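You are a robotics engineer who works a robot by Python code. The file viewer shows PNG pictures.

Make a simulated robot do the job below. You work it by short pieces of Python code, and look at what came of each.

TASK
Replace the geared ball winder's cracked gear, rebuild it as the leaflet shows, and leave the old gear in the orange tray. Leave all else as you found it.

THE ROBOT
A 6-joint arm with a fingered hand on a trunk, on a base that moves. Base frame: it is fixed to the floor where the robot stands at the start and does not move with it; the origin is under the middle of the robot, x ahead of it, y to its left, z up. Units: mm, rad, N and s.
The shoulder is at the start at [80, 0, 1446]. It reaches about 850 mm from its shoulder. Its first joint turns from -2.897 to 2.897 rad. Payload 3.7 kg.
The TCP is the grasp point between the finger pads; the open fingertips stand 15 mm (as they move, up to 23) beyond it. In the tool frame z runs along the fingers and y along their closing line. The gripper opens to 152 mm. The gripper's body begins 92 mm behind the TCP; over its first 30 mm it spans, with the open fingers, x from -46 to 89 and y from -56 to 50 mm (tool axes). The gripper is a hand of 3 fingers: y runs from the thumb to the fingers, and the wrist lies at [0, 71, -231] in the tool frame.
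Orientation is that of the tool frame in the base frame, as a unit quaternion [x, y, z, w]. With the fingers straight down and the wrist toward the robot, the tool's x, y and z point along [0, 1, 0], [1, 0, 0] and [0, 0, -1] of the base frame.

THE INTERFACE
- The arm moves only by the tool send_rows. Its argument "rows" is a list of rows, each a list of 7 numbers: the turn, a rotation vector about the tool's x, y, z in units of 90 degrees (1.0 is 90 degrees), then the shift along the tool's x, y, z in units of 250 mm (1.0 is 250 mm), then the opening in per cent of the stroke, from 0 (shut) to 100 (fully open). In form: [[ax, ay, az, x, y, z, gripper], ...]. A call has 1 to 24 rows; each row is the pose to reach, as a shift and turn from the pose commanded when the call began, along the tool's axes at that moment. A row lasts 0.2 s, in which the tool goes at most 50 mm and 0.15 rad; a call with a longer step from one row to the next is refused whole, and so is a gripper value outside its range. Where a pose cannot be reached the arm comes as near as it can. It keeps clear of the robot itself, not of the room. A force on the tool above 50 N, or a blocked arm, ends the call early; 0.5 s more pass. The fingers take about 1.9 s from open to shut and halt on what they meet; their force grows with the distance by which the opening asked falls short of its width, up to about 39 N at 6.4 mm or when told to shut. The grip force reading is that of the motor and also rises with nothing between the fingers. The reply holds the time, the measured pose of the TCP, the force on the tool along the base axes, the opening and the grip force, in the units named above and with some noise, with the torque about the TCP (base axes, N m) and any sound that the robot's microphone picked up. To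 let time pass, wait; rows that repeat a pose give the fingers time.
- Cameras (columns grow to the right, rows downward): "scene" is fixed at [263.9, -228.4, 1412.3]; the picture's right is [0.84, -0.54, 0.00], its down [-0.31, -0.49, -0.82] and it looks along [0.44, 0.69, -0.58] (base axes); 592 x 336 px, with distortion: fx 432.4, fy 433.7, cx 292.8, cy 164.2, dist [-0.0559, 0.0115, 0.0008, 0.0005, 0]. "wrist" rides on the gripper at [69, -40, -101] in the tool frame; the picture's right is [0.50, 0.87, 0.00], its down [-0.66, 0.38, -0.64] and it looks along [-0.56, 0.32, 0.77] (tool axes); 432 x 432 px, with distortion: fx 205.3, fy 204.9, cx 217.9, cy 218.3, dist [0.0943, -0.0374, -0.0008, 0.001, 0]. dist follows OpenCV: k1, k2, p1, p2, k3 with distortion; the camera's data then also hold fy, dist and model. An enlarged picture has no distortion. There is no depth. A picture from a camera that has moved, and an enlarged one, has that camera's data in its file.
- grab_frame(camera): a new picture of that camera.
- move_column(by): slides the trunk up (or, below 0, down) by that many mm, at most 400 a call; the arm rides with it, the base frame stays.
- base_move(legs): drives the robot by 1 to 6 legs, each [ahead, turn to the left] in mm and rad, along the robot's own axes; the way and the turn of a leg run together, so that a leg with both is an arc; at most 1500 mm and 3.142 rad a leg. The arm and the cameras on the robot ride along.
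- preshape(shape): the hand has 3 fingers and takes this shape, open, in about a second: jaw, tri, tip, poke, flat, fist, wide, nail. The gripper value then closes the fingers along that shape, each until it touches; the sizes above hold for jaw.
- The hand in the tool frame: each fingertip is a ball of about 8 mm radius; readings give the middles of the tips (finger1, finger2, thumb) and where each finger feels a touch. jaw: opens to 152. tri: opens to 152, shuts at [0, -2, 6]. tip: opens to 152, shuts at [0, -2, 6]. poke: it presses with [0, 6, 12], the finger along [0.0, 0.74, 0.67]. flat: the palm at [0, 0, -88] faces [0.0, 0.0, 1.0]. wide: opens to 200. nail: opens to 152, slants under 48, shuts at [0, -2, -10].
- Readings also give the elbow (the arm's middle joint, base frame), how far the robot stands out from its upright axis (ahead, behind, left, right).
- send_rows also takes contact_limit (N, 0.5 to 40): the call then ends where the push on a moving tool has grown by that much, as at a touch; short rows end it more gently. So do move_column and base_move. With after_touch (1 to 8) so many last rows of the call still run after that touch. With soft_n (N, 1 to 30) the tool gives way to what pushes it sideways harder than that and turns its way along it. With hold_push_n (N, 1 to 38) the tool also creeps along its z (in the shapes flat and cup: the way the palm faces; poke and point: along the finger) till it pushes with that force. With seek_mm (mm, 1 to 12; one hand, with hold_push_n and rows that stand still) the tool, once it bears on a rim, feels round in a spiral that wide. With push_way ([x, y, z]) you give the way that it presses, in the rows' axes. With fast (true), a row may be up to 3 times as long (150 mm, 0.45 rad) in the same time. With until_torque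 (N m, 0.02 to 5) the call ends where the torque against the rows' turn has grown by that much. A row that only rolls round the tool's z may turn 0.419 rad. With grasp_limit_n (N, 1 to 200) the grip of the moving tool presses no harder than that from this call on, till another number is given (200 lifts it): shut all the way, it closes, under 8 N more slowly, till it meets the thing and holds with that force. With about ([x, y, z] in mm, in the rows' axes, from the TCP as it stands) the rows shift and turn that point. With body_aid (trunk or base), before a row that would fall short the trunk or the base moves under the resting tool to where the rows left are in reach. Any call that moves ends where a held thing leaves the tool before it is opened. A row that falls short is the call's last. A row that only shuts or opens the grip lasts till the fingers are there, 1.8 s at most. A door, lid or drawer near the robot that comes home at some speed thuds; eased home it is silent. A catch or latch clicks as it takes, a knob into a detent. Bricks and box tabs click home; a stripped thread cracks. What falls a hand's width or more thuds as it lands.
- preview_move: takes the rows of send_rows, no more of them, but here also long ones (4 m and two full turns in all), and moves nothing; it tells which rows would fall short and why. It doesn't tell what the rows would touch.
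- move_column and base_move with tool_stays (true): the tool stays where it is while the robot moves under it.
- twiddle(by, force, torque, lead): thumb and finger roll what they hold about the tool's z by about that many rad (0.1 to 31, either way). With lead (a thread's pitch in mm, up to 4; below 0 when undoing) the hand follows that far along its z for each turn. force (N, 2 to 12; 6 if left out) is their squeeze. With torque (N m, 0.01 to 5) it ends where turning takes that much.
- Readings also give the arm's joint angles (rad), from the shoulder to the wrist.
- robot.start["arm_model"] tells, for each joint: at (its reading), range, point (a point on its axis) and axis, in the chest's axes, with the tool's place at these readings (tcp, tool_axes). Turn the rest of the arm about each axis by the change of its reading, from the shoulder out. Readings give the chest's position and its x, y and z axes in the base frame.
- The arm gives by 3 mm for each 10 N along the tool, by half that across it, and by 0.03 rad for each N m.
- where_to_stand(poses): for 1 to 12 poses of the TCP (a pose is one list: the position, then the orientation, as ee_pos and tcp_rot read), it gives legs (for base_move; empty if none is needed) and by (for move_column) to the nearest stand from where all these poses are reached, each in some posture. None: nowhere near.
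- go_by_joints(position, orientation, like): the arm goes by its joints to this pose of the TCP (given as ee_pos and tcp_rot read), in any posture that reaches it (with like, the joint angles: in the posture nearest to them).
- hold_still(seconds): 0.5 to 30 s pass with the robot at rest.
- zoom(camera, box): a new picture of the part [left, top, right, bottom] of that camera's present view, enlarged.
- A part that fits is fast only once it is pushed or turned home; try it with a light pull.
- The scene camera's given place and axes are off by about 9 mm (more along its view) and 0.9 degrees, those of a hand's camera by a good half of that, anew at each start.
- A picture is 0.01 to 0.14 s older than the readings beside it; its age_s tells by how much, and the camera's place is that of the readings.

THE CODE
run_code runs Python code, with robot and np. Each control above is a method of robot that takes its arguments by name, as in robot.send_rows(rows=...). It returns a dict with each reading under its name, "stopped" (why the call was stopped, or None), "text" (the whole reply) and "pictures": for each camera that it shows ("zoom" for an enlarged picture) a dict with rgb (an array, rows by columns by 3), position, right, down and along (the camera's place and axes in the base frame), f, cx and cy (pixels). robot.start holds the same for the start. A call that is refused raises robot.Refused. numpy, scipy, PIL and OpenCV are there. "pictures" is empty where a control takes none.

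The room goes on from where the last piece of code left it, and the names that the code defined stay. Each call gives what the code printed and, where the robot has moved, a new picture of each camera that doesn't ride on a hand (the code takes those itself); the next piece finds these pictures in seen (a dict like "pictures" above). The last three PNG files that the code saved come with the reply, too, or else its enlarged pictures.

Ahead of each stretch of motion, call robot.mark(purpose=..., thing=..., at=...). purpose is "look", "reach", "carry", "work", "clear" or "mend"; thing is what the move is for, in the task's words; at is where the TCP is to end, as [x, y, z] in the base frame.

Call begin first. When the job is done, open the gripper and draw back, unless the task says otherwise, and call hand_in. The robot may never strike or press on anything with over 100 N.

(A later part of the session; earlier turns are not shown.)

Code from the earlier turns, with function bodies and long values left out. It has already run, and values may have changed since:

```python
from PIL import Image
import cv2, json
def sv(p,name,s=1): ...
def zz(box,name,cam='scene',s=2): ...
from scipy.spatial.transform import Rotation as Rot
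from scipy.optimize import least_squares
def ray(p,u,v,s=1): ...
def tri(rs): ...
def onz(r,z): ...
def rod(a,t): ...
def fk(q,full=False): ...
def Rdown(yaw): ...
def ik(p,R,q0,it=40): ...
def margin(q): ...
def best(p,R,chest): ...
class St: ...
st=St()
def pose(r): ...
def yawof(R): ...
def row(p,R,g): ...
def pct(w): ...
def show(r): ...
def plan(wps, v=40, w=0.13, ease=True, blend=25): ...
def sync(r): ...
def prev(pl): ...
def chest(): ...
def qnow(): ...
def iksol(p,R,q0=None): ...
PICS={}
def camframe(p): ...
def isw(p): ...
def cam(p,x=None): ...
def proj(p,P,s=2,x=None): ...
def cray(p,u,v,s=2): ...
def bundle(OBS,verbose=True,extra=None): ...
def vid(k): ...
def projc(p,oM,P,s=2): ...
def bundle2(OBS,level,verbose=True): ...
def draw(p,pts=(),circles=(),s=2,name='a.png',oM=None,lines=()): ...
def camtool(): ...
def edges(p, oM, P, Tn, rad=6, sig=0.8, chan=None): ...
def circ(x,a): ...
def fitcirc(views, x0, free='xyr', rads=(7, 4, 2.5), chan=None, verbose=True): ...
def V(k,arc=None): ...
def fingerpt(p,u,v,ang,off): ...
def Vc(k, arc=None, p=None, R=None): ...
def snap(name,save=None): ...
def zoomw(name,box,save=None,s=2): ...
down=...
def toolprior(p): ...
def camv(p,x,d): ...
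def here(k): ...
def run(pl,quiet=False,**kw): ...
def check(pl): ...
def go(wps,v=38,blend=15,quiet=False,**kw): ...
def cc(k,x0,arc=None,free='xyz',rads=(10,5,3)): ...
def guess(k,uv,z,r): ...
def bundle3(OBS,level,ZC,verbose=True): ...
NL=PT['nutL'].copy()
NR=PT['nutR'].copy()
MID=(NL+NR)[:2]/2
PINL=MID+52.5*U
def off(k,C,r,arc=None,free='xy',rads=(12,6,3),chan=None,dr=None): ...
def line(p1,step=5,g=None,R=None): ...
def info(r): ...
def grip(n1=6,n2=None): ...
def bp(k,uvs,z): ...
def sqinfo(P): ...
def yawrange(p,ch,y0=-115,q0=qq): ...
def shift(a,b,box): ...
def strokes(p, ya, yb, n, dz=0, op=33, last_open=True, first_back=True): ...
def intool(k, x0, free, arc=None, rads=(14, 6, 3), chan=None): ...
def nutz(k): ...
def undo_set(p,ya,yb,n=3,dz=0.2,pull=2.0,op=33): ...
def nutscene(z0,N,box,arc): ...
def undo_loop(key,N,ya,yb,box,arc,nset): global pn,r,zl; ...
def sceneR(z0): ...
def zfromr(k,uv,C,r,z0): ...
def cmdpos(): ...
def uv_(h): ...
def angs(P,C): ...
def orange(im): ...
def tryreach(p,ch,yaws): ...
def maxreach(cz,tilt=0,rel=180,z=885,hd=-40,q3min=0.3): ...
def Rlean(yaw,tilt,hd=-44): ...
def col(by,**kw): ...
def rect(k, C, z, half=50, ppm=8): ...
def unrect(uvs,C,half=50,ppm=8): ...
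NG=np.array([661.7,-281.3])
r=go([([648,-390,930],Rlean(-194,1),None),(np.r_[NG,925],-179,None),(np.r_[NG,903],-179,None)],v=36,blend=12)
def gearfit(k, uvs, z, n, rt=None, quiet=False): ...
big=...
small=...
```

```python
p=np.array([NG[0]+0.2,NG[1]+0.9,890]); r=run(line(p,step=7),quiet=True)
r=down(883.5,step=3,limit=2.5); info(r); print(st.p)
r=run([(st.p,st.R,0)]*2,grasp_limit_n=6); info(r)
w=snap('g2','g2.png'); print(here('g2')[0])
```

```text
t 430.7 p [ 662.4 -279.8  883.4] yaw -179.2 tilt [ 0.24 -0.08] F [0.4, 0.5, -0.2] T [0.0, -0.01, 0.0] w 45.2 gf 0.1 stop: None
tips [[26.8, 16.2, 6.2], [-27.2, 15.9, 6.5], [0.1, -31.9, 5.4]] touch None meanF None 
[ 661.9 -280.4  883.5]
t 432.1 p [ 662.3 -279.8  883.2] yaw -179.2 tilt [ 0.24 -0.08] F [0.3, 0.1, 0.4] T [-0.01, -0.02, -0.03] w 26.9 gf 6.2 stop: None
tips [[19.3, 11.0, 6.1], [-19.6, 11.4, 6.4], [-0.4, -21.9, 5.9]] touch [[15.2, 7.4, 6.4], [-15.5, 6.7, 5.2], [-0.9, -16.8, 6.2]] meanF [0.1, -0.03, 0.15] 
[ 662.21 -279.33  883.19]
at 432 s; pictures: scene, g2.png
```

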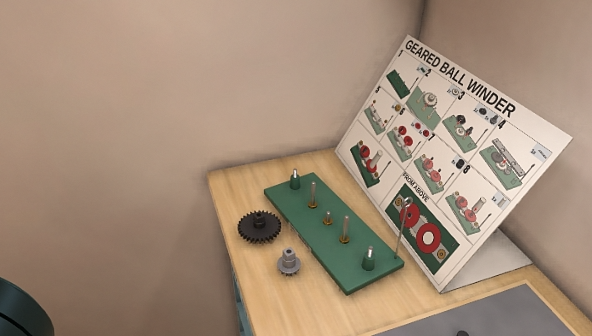

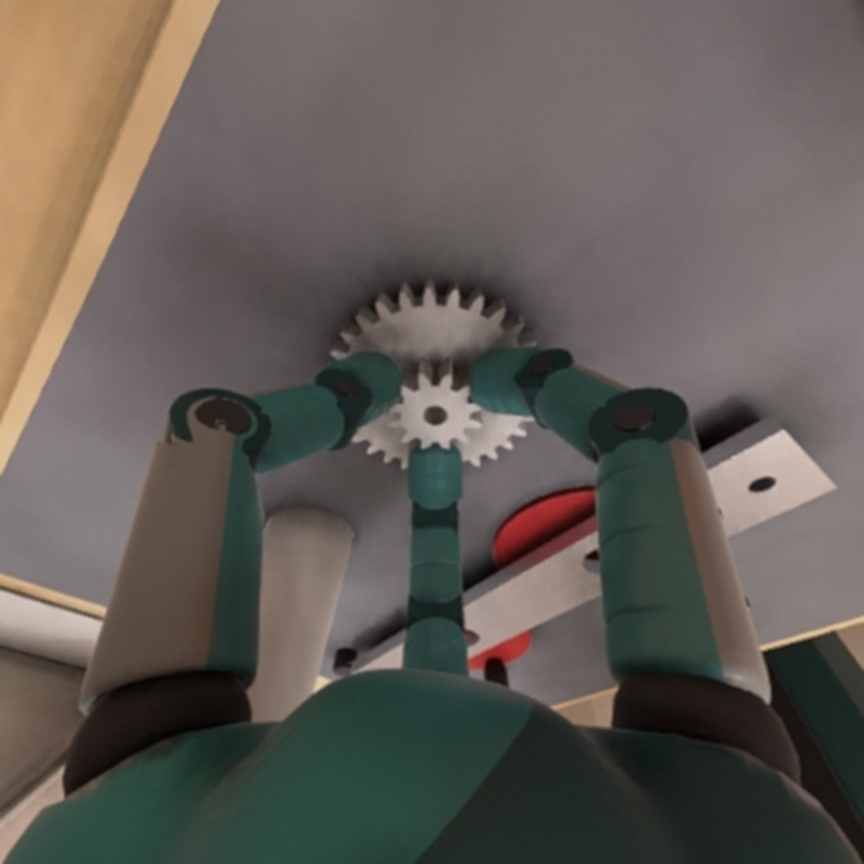

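```python
robot.mark(purpose='carry',thing='new gear',at=[*MID[:2],895])
r=run([(st.p,st.R,0)]*2,grasp_limit_n=10); info(r)
r=col(147)
zoomw('g3a',[160,130,276,246],'g3a.png'); w=snap('g3','g3.png')
```

```text
t 433.0 p [ 662.4 -279.9  883.3] yaw -179.2 tilt [ 0.24 -0.08] F [-0.4, 0.7, 0.5] T [-0.01, 0.05, -0.01] w 27.0 gf 7.2 stop: None
tips [[19.3, 11.0, 6.1], [-19.6, 11.4, 6.4], [-0.4, -21.9, 5.9]] touch [[15.0, 8.1, 5.8], [-15.1, 7.4, 5.5], [-0.8, -17.0, 6.8]] meanF [0.35, 0.04, 0.13] 
None [662.4, -280.2, 1028.7] [69.9, -0.5, 1310.4] [0.2, 0.4, -0.2] cmd [ 661.9 -280.4 1030.5] [ 662.17 -280.9  1030.13]
at 435 s; pictures: scene, g3a.png, g3.png
```

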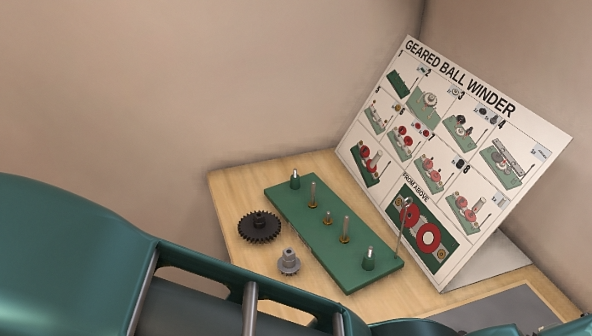

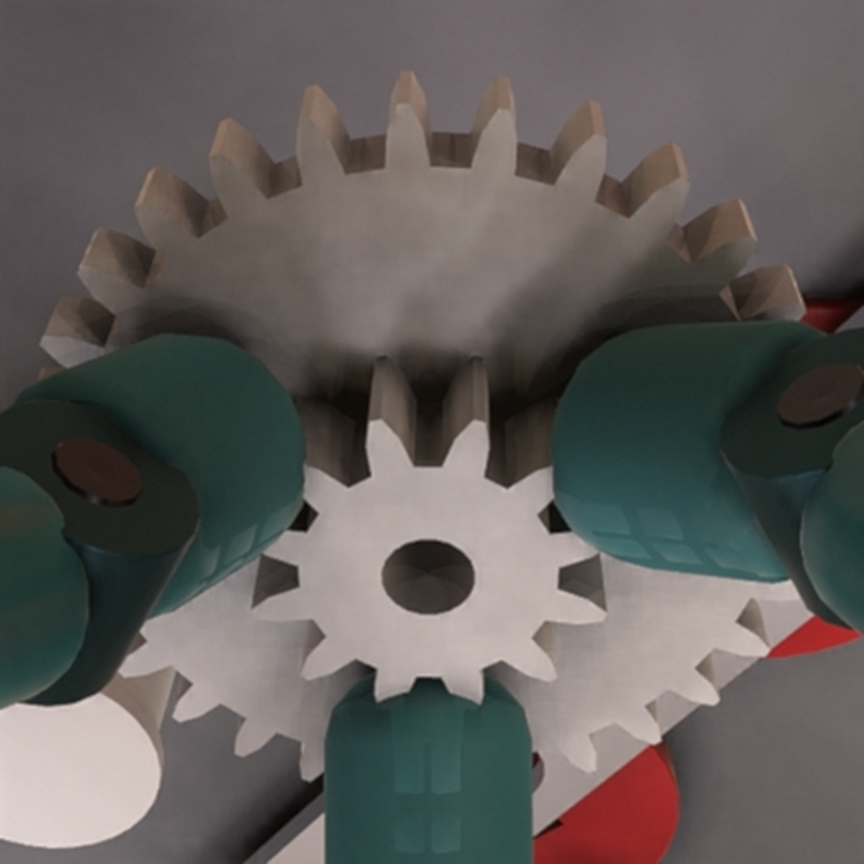

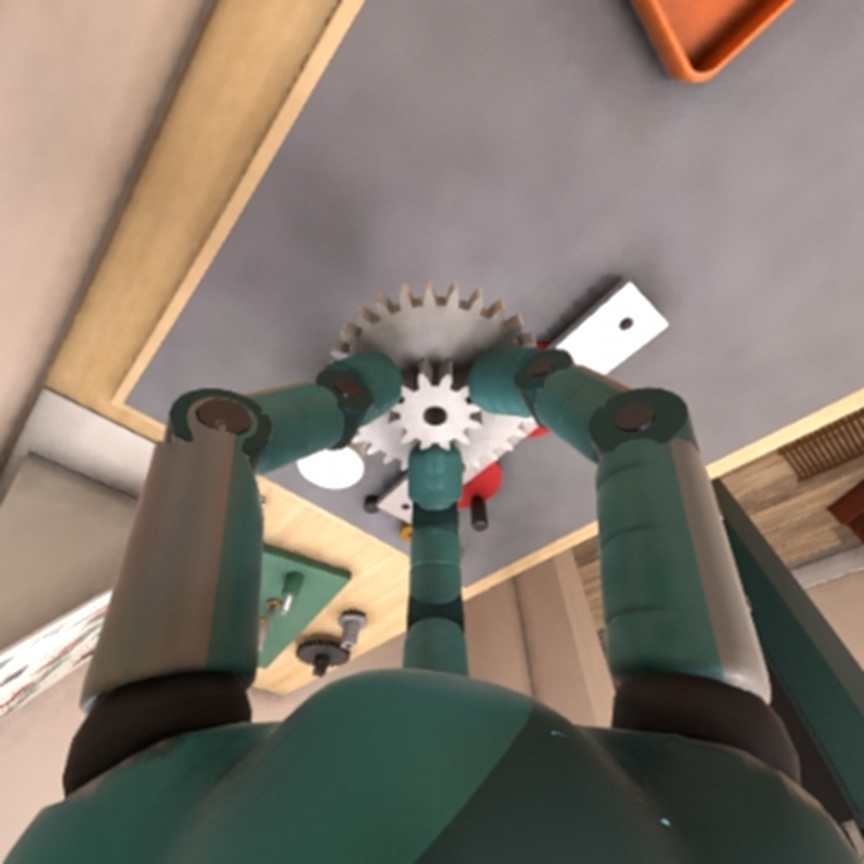

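```python
wps=[([610,-170,1015],-163,None),([583,20,980],-141,None),([586,165,970],-125,None),(np.r_[MID[:2],966],-120,None),(np.r_[MID[:2],950],-120,None)]
pl=plan(wps,v=40,blend=14)+[(np.r_[MID[:2],z],Rdown(-120),0) for z in (938,926,920)]; print(len(pl),[p.round() for p,_,_ in pl[-8:]])
ch=chest()[0];q=qnow(); m=[]
for p,R,g in pl:
    q,ok=ik(p-ch,R,q); m.append((ok,round(margin(q),2)))
assert all(o and v>0.05 for o,v in m),m
r=run(check(pl)); info(r)
w=snap('g4','g4.png'); print(here('g4')[0])
zoomw('g4a',[160,130,276,246])
S=zz([300,180,360,240],'s72.png'); PICS['S24']=S
```

```text
18 [array([585., 120., 973.]), array([587., 159., 970.]), array([606., 193., 968.]), array([627., 224., 964.]), array([631., 228., 950.]), array([631., 228., 938.]), array([631., 228., 926.]), array([631., 228., 920.])]
t 439.3 p [631.7 229.  918.8] yaw -120.0 tilt [0.14 0.08] F [-0.5, -0.3, -0.7] T [-0.04, 0.0, -0.01] w 27.6 gf 6.8 stop: None
tips [[19.3, 11.0, 6.1], [-19.6, 11.4, 6.4], [0.2, -20.8, 6.2]] touch [[15.6, 8.5, 6.1], [-14.9, 7.3, 6.1], [-0.9, -16.9, 6.3]] meanF None 
[631.72 229.54 918.01]
at 439 s; pictures: scene, g4.png, s72.png
```

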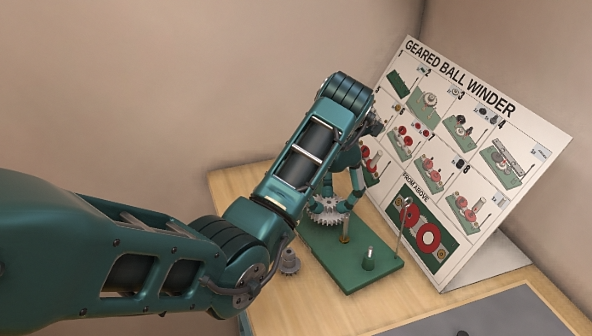

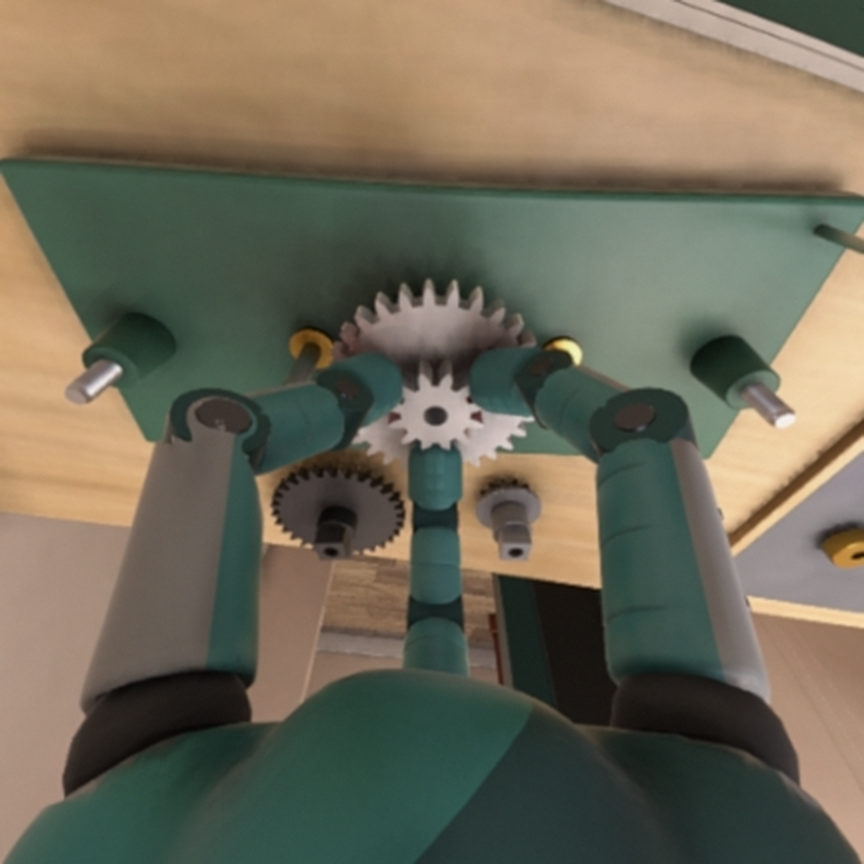

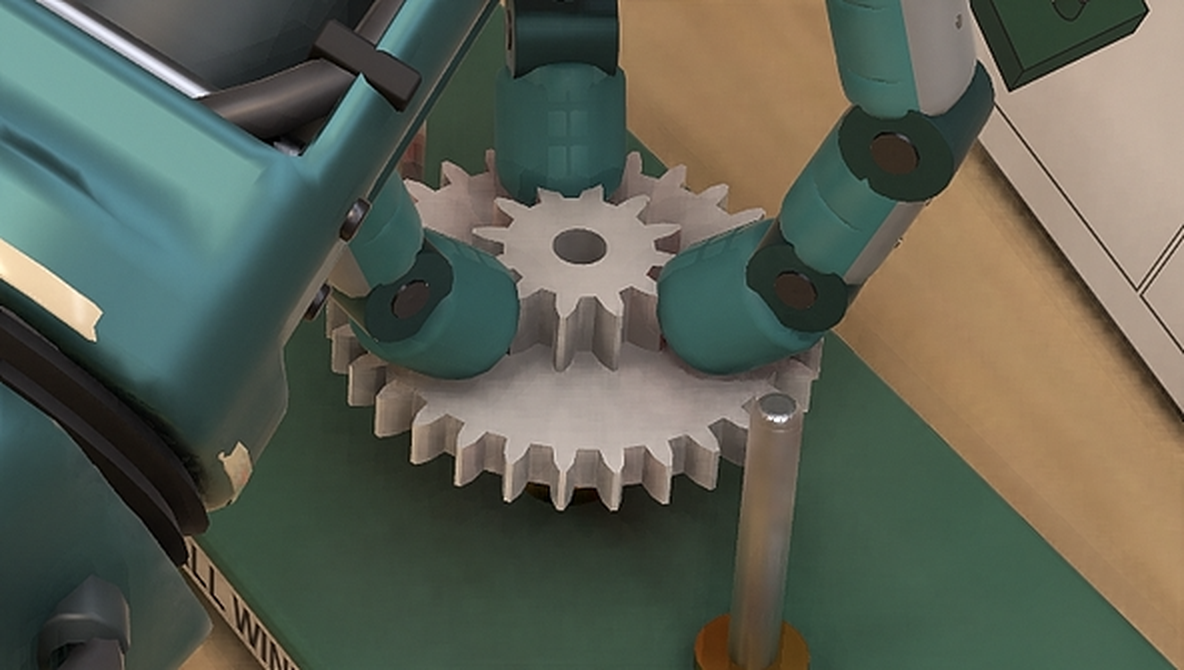

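```python
def gray(im): return cv2.cvtColor(im,cv2.COLOR_RGB2GRAY).astype(np.float32)
def rectv(p,oM,C,z,half,ppm):
    n=int(2*half*ppm); a=(np.arange(n)-(n-1)/2)/ppm
    X=C[0]-a[:,None]+0*a[None,:]; Y=C[1]-a[None,:]+0*a[:,None]
    uv=projc(p,oM,np.c_[X.ravel(),Y.ravel(),np.full(n*n,z)],1).astype(np.float32)
    return cv2.remap(p['rgb'],uv[:,0].reshape(n,n),uv[:,1].reshape(n,n),cv2.INTER_CUBIC)
def match(k,ref,C,z,half=8,srch=4,ppm=5,oM=None):
    p,o,_=V(k);pr,orr,_=V(ref)
    A=rectv(pr,orr,C,z,half,ppm).astype(np.float32);B=rectv(p,o if oM is None else oM,C,z,half+srch,ppm).astype(np.float32)
    m=cv2.matchTemplate(B,A,cv2.TM_CCOEFF_NORMED); i,j=np.unravel_index(m.argmax(),m.shape); s=m.max()
    if min(i,j)==0 or i==m.shape[0]-1 or j==m.shape[1]-1: return None,0
    f=lambda a,b,c:(a-c)/(2*(a-2*b+c))
    di=i+f(m[i-1,j],m[i,j],m[i+1,j])-srch*ppm; dj=j+f(m[i,j-1],m[i,j],m[i,j+1])-srch*ppm
    return np.array([C[0]-di/ppm,C[1]-dj/ppm,z]),s
def reg(k,ref,feats,minsc=0.85,verbose=True,rot=2.0):
    # tool position of picture k in the frame of picture ref
    p,oM,_=V(k); U_=[];W_=[]
    for C,z,h in feats:
        P,s=match(k,ref,C,z,h)
        if verbose: print('  ',np.round(C,0),z,None if P is None else (P[:2]-C[:2]).round(2),round(float(s),2))
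        if s>minsc: U_.append(projc(p,oM,P,1)[0]);W_.append([C[0],C[1],z])
    U_=np.array(U_);W_=np.array(W_); t=here(k)[0]
    def cm(x):
        Rr=Rot.from_rotvec(x[3:]/1000).as_matrix(); return (t+x[:3]+Rr@(oM[0]-t),Rr@oM[1])
    s=least_squares(lambda x:np.r_[((projc(p,cm(x),W_,1)-U_)/(p['f']/205)/0.3).ravel(),x[3:]/rot,x[:3]/3],np.zeros(6),loss='soft_l1')
    if verbose: print('corr',s.x.round(2),'res',np.abs(s.fun[:-6]).mean().round(2),'tool',(t+s.x[:3]).round(2))
    return t+s.x[:3],cm(s.x)
GF=bp('v67',[(830,230)],864)[0][:2]; print(GF)
FW=[(NL[:2],909,6),(NR[:2],909,6),(NL[:2]+[9,-6],864,9),(NR[:2]+[9,6],864,9),(GF,864,6),(PINL[:2]+[6,0],868,6),(np.array([522,290.]),888,10),(np.array([520,185.]),888,10)]
t69,_=reg('v69','v68',FW); t4,_=reg('g4','v68',FW); t4b,_=reg('g4','v67',FW); print(here('v68')[0])
print('hole in tool: old',intool('v68',[0,0,-7,4.4],'xy'),intool('v69',[0,0,-7,4.4],'xy'),'new',intool('g4a',[0,0,-8,4.35],'xy'),intool('g4',[0,0,-8,4.35],'xy'))
```

```text
[674.65  94.05]
   [637. 348.] 909 None 0.0
   [625. 109.] 909 [0.15 0.73] 0.86
   [646. 342.] 864 [-0.03  0.68] 0.99
   [634. 115.] 864 [0.05 0.8 ] 1.0
   [675.  94.] 864 [-1.65  3.64] 0.41
   [639. 281.] 868 [0.   0.67] 0.97
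   [522. 290.] 888 [0.84 0.38] 0.94
   [520. 185.] 888 [0.95 0.84] 0.98
Traceback (most recent call last):
  File "code130", line 30, in <module>
    t69,_=reg('v69','v68',FW); t4,_=reg('g4','v68',FW); t4b,_=reg('g4','v67',FW); print(here('v68')[0])
          ~~~^^^^^^^^^^^^^^^^
  File "code130", line 25, in reg
    s=least_squares(lambda x:np.r_[((projc(p,cm(x),W_,1)-U_)/(p['f']/205)/0.3).ravel(),x[3:]/rot,x[:3]/3],np.zeros(6),loss='soft_l1')
  File "code130", line 25, in <lambda>
    s=least_squares(lambda x:np.r_[((projc(p,cm(x),W_,1)-U_)/(p['f']/205)/0.3).ravel(),x[3:]/rot,x[:3]/3],np.zeros(6),loss='soft_l1')
                                     ~~~~~~~~~~~~~~~~~~~^~~
ValueError: operands could not be broadcast together with shapes (6,2) (6,)
at 439 s; pictures: none, as the robot has not moved
```

```python
def reg(k,ref,feats,minsc=0.9,verbose=True,rot=2.0):
    p,oM,_=V(k); U_=[];W_=[]
    for C,z,h in feats:
        P,s=match(k,ref,np.array(C,float),z,h)
        if verbose>1: print('  ',np.round(C,0),z,None if P is None else (P[:2]-C[:2]).round(2),round(float(s),2))
        if s>minsc: U_.append(projc(p,oM,P,1));W_.append([C[0],C[1],z])
    U_=np.array(U_);W_=np.array(W_); t=here(k)[0]
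    def cm(x):
        Rr=Rot.from_rotvec(x[3:]/1000).as_matrix(); return (t+x[:3]+Rr@(oM[0]-t),Rr@oM[1])
    s=least_squares(lambda x:np.r_[((projc(p,cm(x),W_,1)-U_)/(p['f']/205)/0.3).ravel(),x[3:]/rot,x[:3]/3],np.zeros(6),loss='soft_l1')
    if verbose: print(k,ref,'n',len(W_),'corr',s.x.round(2),'res',np.abs(s.fun[:-6]).mean().round(2),'tool',(t+s.x[:3]).round(2))
    return t+s.x[:3],cm(s.x)
t69,_=reg('v69','v68',FW); t4,_=reg('g4','v68',FW,verbose=2); t4b,_=reg('g4','v69',FW,verbose=2); print(here('v68')[0],here('v69')[0])
print('hole in tool: old',intool('v68',[0,0,-7,4.4],'xy',rads=(3,2)),intool('v69',[0,0,-7,4.4],'xy',rads=(3,2)),'new',intool('g4a',[0,0,-7.8,4.35],'xy'),intool('g4',[0,0,-7.8,4.35],'xy',rads=(3,2)))
for z in (910,911,912): print(z,fitcirc([V('S24')],[631,229,z,4.35],'xy',verbose=False))
print('pin',bp('S22',[(580,318)],886.5),bp('S22',[(576,373)],868.3), MID)
```

```text
v69 v68 n 5 corr [ 0.11 -0.71  0.28 -0.12  1.45 -0.32] res 0.32 tool [630.13 227.96 922.71]
   [637. 348.] 909 None 0.0
   [625. 109.] 909 [1.45 0.96] 0.85
   [646. 342.] 864 [0.66 0.92] 1.0
   [634. 115.] 864 [1.32 1.11] 1.0
   [675.  94.] 864 None 0.0
   [639. 281.] 868 [0.84 0.92] 0.98
   [522. 290.] 888 [1.46 0.4 ] 0.94
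   [520. 185.] 888 [1.82 0.67] 0.99
g4 v68 n 5 corr [-0.86 -0.86  0.26 -0.68  1.01 -2.1 ] res 0.28 tool [630.86 228.68 918.27]
   [637. 348.] 909 [0.77 0.02] 0.99
   [625. 109.] 909 [1.36 0.33] 0.99
   [646. 342.] 864 [0.61 0.22] 1.0
   [634. 115.] 864 [1.28 0.27] 1.0
   [675.  94.] 864 [1.24 0.18] 0.99
   [639. 281.] 868 [0.8  0.26] 0.99
   [522. 290.] 888 [ 0.77 -0.05] 0.99
   [520. 185.] 888 [ 0.87 -0.17] 0.99
g4 v69 n 8 corr [-0.94 -0.15  0.06 -0.07 -0.23 -2.16] res 0.27 tool [630.78 229.39 918.06]
[629.77 227.97 894.47] [630.02 228.67 922.43]
hole in tool: old [-1.18 -0.16 -7.    4.4 ] [-1.59 -0.29 -7.    4.4 ] new [-1.69 -0.94 -7.8   4.35] [-1.57 -0.63 -7.8   4.35]
910 [632.48 230.68 910.     4.35]
911 [631.75 229.77 911.     4.35]
912 [631.02 228.87 912.     4.35]
pin [[631.49 229.18 886.5 ]] [[630.02 227.51 868.3 ]] [630.84 228.49]
at 439 s; pictures: none, as the robot has not moved
```

```python
xy=st.p[:2]+[-1.2,-0.9]
pl=[(np.r_[xy,z],st.R,0) for z in (917,914.5,912,909,905,901,898,895.5,893.5)]
r=run(pl,contact_limit=4); info(r); print(st.p)
w=snap('g5','g5.png'); print(here('g5')[0]); reg('g5','v68',FW)
S=zz([300,185,360,245],'s73.png'); PICS['S25']=S
```

```text
t 441.6 p [632.2 228.3 893.7] yaw -119.9 tilt [0.17 0.19] F [0.3, 0.5, 3.0] T [0.06, -0.05, -0.01] w 27.5 gf 10.1 stop: None
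tips [[19.3, 11.0, 6.1], [-19.6, 11.4, 6.4], [0.2, -20.8, 6.2]] touch [[14.8, 8.2, 6.2], [-14.8, 6.1, 6.3], [0.2, -17.2, 5.1]] meanF None 
[629.64 227.59 893.5 ]
[631.55 228.16 893.3 ]
g5 v68 n 8 corr [-1.06 -0.47  0.41  0.12  0.62  0.03] res 0.62 tool [630.48 227.69 893.71]
at 442 s; pictures: scene, g5.png, s73.png
```

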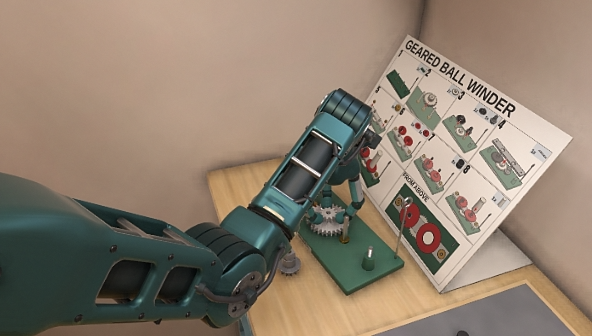

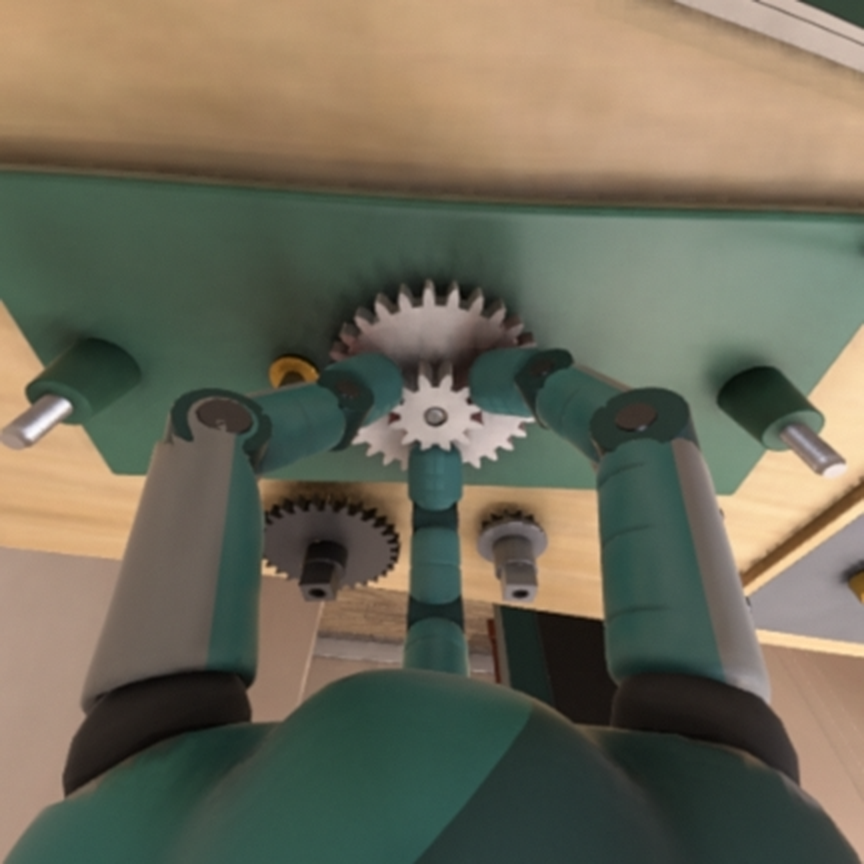

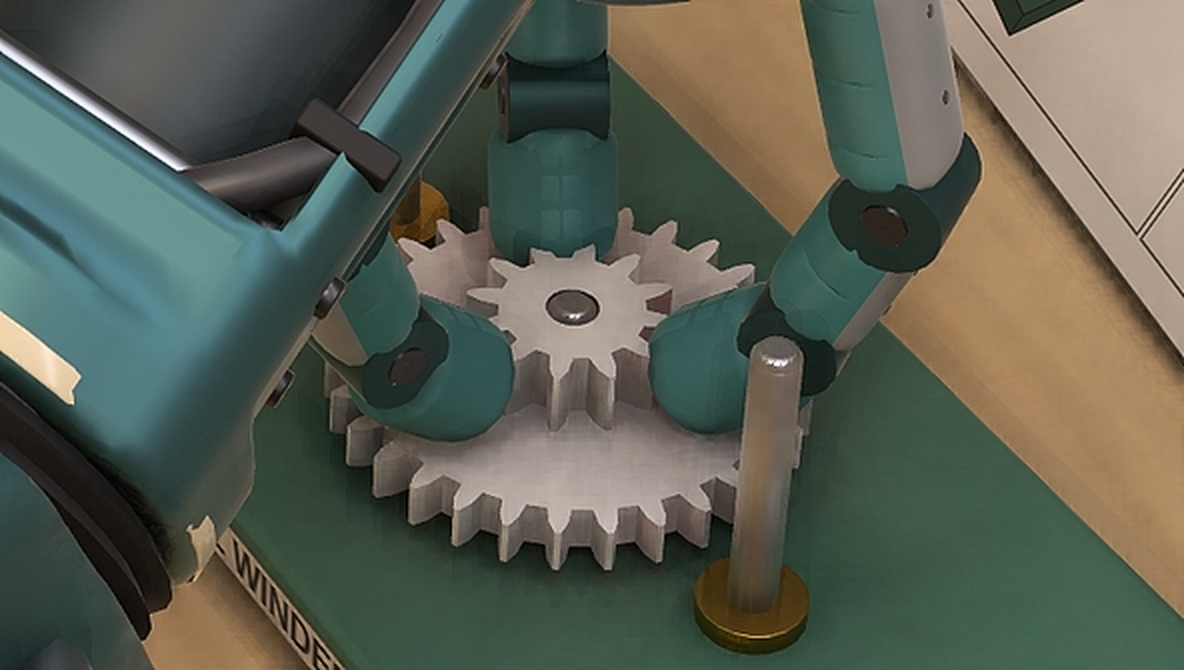

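```python
print('black',bp('S23',[(499,123)],888.3),'pinion',bp('S23',[(750,429)],888.3))
robot.mark(purpose='clear',thing='new gear',at=[*MID[:2],925])
r=run([(st.p+[0,0,0.7],st.R,pct(40)),(st.p+[0,0,2],st.R,pct(46))],quiet=True)
r=go([(np.r_[st.p[:2],925],None,None)],v=20); info(r)
zoomw('g6a',[160,120,276,236],'g6a.png'); snap('g6')
robot.mark(purpose='reach',thing='black gear',at=[521.5,290,883])
r=go([([620,232,943],None,None),([560,265,943],None,pct(38)),([522,290,930],None,pct(35)),([522,290,905],None,pct(35))],v=32,blend=10); info(r)
w=snap('b1','b1.png'); print(here('b1')[0]); zoomw('b1a',[160,120,276,236],'b1a.png')
S=zz([305,190,355,240],'s74.png'); PICS['S26']=S
```

```text
black [[521.66 289.89 888.3 ]] pinion [[520.55 186.72 888.3 ]]
t 444.3 p [630.5 228.1 922.4] yaw -120.0 tilt [0.14 0.08] F [0.8, 0.4, 0.0] T [-0.01, -0.03, 0.01] w 47.1 gf 0.0 stop: None
tips [[27.7, 16.5, 5.6], [-27.0, 16.4, 5.7], [-0.8, -30.1, 5.2]] touch None meanF None 
t 446.1 p [522.9 290.  902.6] yaw -120.0 tilt [ 0. -0.] F [0.2, 0.0, -0.3] T [0.03, -0.01, -0.02] w 33.5 gf 0.0 stop: None
tips [[21.2, 11.6, 5.4], [-21.3, 11.4, 5.4], [-0.3, -25.1, 6.0]] touch None meanF None 
[522.69 290.64 902.32]
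at 446 s; pictures: scene, b1.png, b1a.png, s74.png
```

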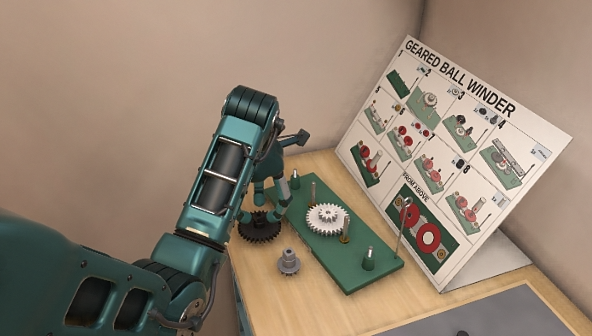

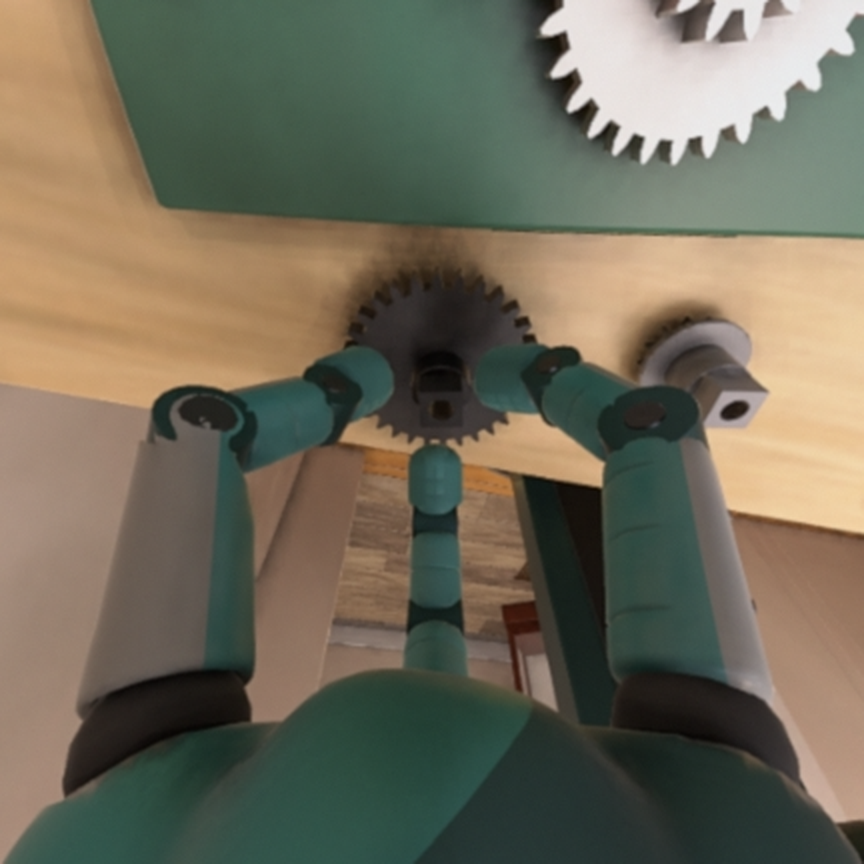

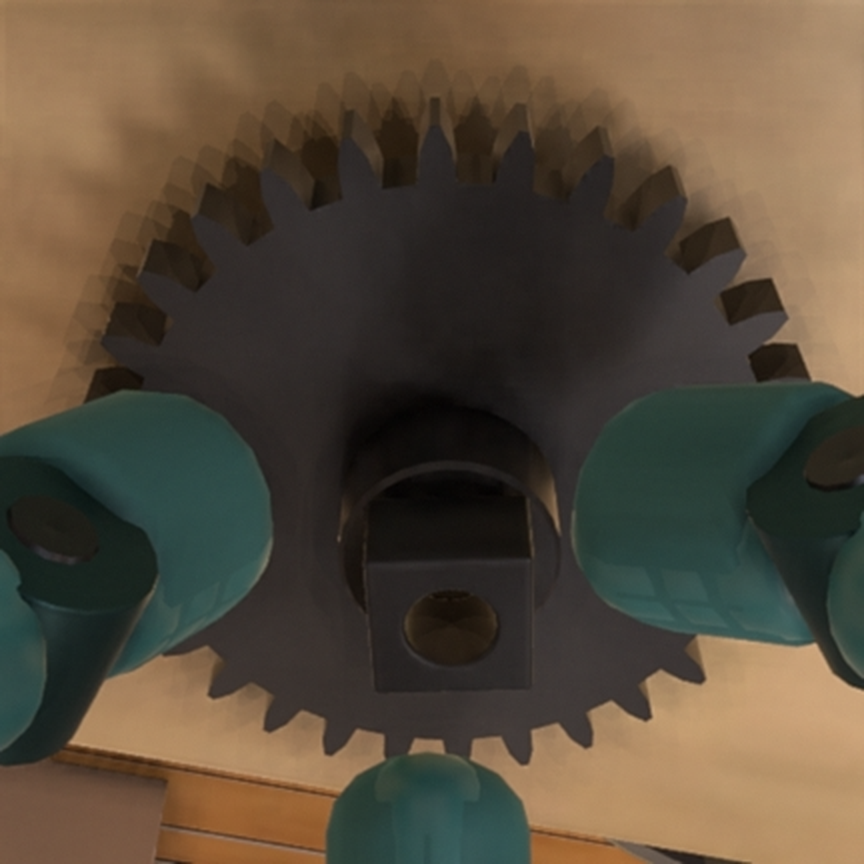

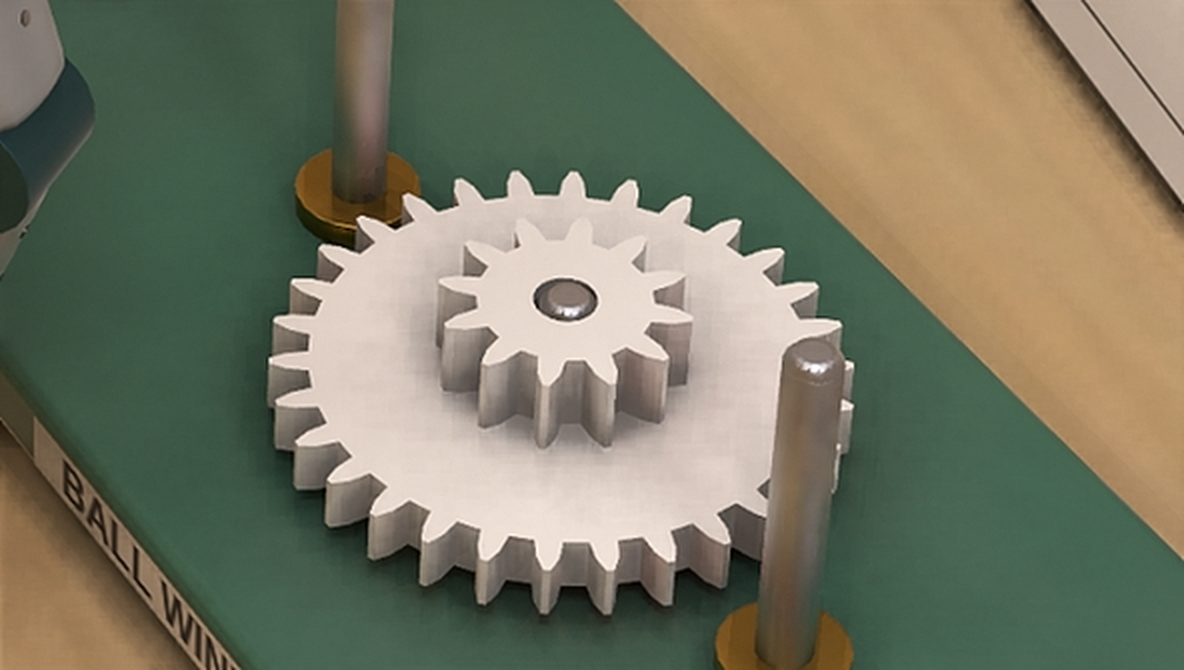

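```python
gearfit('S26',[(521,220),(583,220),(644,238),(684,275),(691,319),(666,358),(612,382),(547,383),(485,363),(445,327),(440,281),(468,243)],887.3,12)
cM,phB,_=gearfit('S26',[(459,180),(515,172),(573,172),(633,180),(688,197),(739,220),(782,251),(817,285),(841,324),(725,542),(668,561),(607,570),(546,569),(484,559),(425,540),(372,513),(328,480),(296,444),(276,403),(270,360),(274,319),(291,283),(320,248),(358,218),(405,196)],876.2,30)
gearfit('b1a',[(434,125),(524,131),(610,156),(685,198),(745,252),(787,314),(703,679),(648,716),(588,746),(524,764),(329,754),(268,730),(210,695),(102,341),(138,276),(192,218),(263,169),(346,138)],864.6,30)
print(sqinfo(bp('b1a',[(367,563),(532,559),(532,688),(375,691)],888.3)), here('b1a')[0])
off('b1a',[521.5,290,888.3],4.4)
```

```text
centre [630.87 229.13] phase -15.06 r 17.01 rms 0.16
centre [630.48 228.88] phase 2.96 r 39.62 rms 0.15
centre [519.37 288.58] phase 2.05 r 40.13 rms 0.14
(array([518.92, 288.49, 888.3 ]), np.float64(1.4808864731277391), array([15.55, 15.7 , 15.63, 15.95])) [522.69 290.64 902.32]
circle [522.67 291.3  888.3    4.4 ] n 38 med 0.71
tool [522.69 290.64 902.32] offset [-0.02  0.67]
at 446 s; pictures: none, as the robot has not moved
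```

```python
r=run(line([519.4,288.2,892],step=7),quiet=True)
r=down(884.0,step=3,limit=2.5); info(r); print(st.p)
zoomw('b2a',[160,130,276,246],'b2a.png'); print(here('b2a')[0])
```

```text
t 448.0 p [520.8 288.6 883.7] yaw -119.9 tilt [0.14 0.08] F [-0.2, -1.2, 2.4] T [-0.05, 0.02, 0.0] w 34.0 gf 0.1 stop: None
tips [[22.1, 12.0, 6.0], [-21.6, 13.2, 6.1], [-0.3, -25.1, 6.0]] touch [[21.0, 11.7, 15.8], [-20.5, 10.1, 16.0], None] meanF None 
[519.4 288.2 884. ]
[521.14 288.94 883.5 ]
at 448 s; pictures: scene, b2a.png
```

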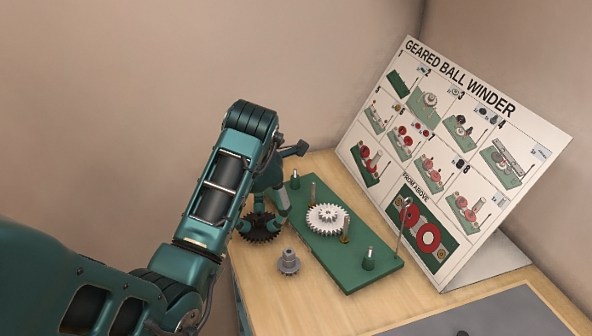

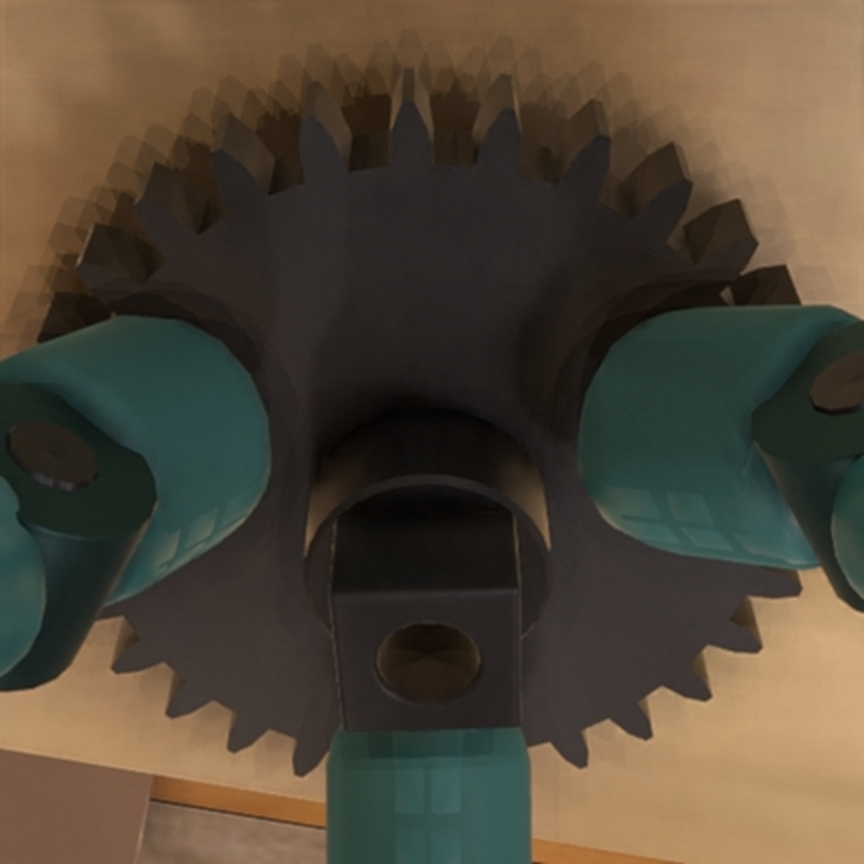

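```python
p=st.p+[0,0,1.0]
r=run([(p,st.R,st.g),(p,st.R,0),(p,st.R,0)],grasp_limit_n=6); info(r)
r=run([(p,st.R,0)]*2,grasp_limit_n=10); info(r)
zoomw('b3a',[160,130,276,246],'b3a.png'); snap('b3','b3.png'); print(here('b3a')[0])
```

```text
t 449.1 p [520.3 288.9 884.2] yaw -119.9 tilt [0.14 0.08] F [0.5, 1.1, 1.8] T [0.03, 0.01, -0.04] w 16.7 gf 4.6 stop: None
tips [[15.8, 9.0, 6.6], [-15.8, 8.6, 6.6], [0.6, -17.6, 6.2]] touch [[11.7, 6.8, 10.5], [-10.1, 7.4, 8.8], [0.8, -11.0, 7.9]] meanF [0.28, 0.12, 1.24] 
t 450.0 p [519.8 288.7 882.4] yaw -119.9 tilt [ 0. -0.] F [0.2, 0.9, 1.4] T [-0.05, 0.0, -0.03] w 18.1 gf 7.6 stop: None
tips [[15.3, 9.0, 6.4], [-14.3, 8.1, 4.4], [-0.2, -16.4, 5.4]] touch [[10.9, 5.6, 5.5], [-7.3, 7.4, 4.8], [1.2, -10.2, 6.6]] meanF [-0.07, 0.12, 0.35] 
[520.35 289.05 882.76]
at 450 s; pictures: scene, b3a.png, b3.png
```

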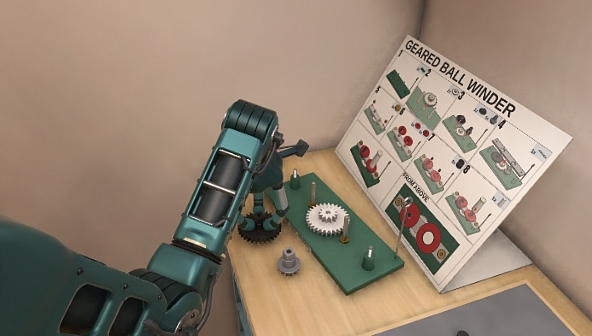

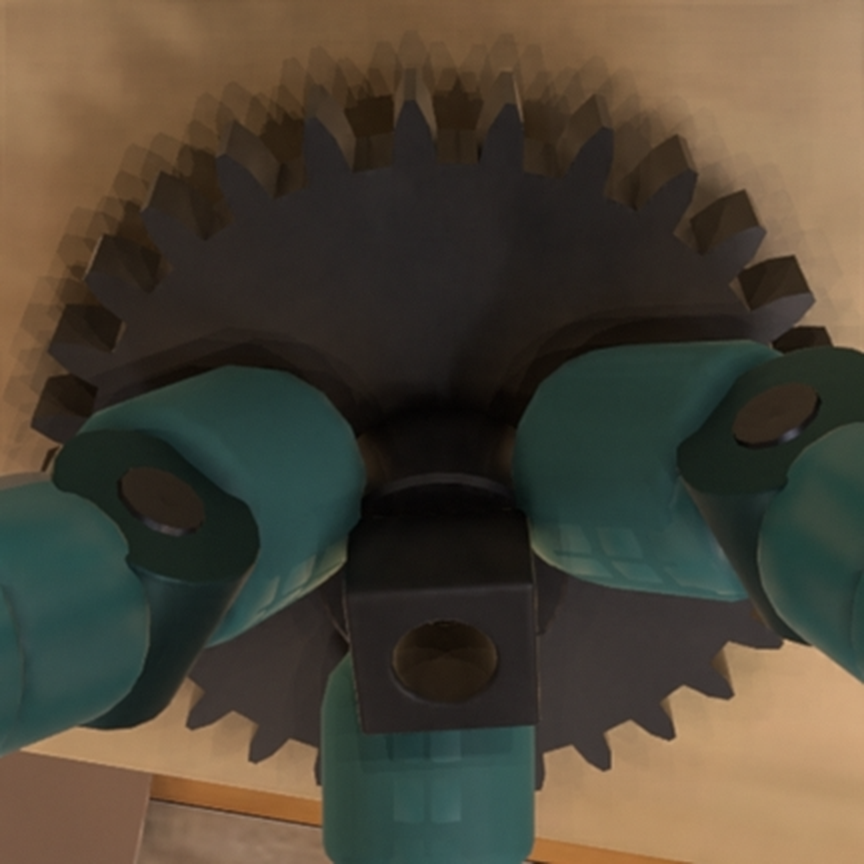

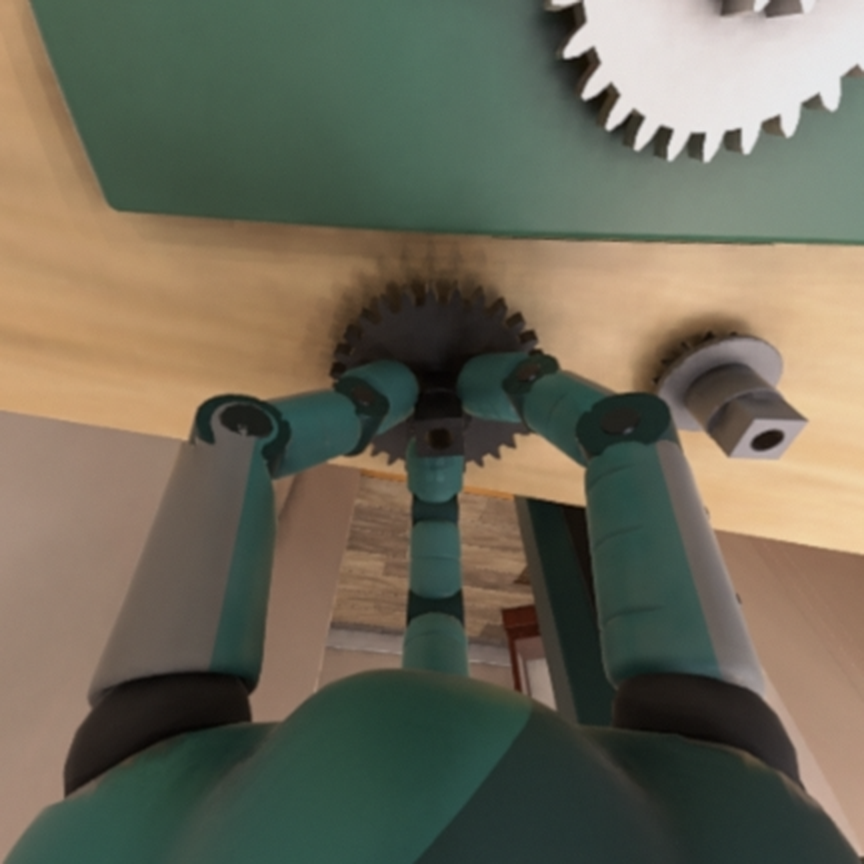

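```python
robot.mark(purpose='carry',thing='black gear',at=[*PINL[:2],904.5])
r=go([([519.5,288.2,915],None,None),([565,285,966],None,None),([633.2,281.3,972],None,None),([633.2,281.3,963],None,None)],v=30,blend=10); info(r)
zoomw('b4a',[160,130,276,246],'b4a.png'); snap('b4','b4.png'); print(here('b4')[0])
S=zz([285,150,345,210],'s75.png'); PICS['S27']=S
```

```text
t 451.8 p [635.3 281.8 961.6] yaw -119.9 tilt [ 0. -0.] F [0.0, 0.8, -0.3] T [0.0, 0.01, 0.03] w 18.2 gf 10.4 stop: None
tips [[15.3, 9.0, 6.4], [-14.3, 8.1, 4.4], [-0.3, -15.1, 6.5]] touch [[11.1, 5.5, 6.0], [-8.0, 7.2, 4.9], [1.1, -9.9, 5.8]] meanF None 
[634.56 281.33 960.8 ]
at 452 s; pictures: scene, b4a.png, b4.png, s75.png
```

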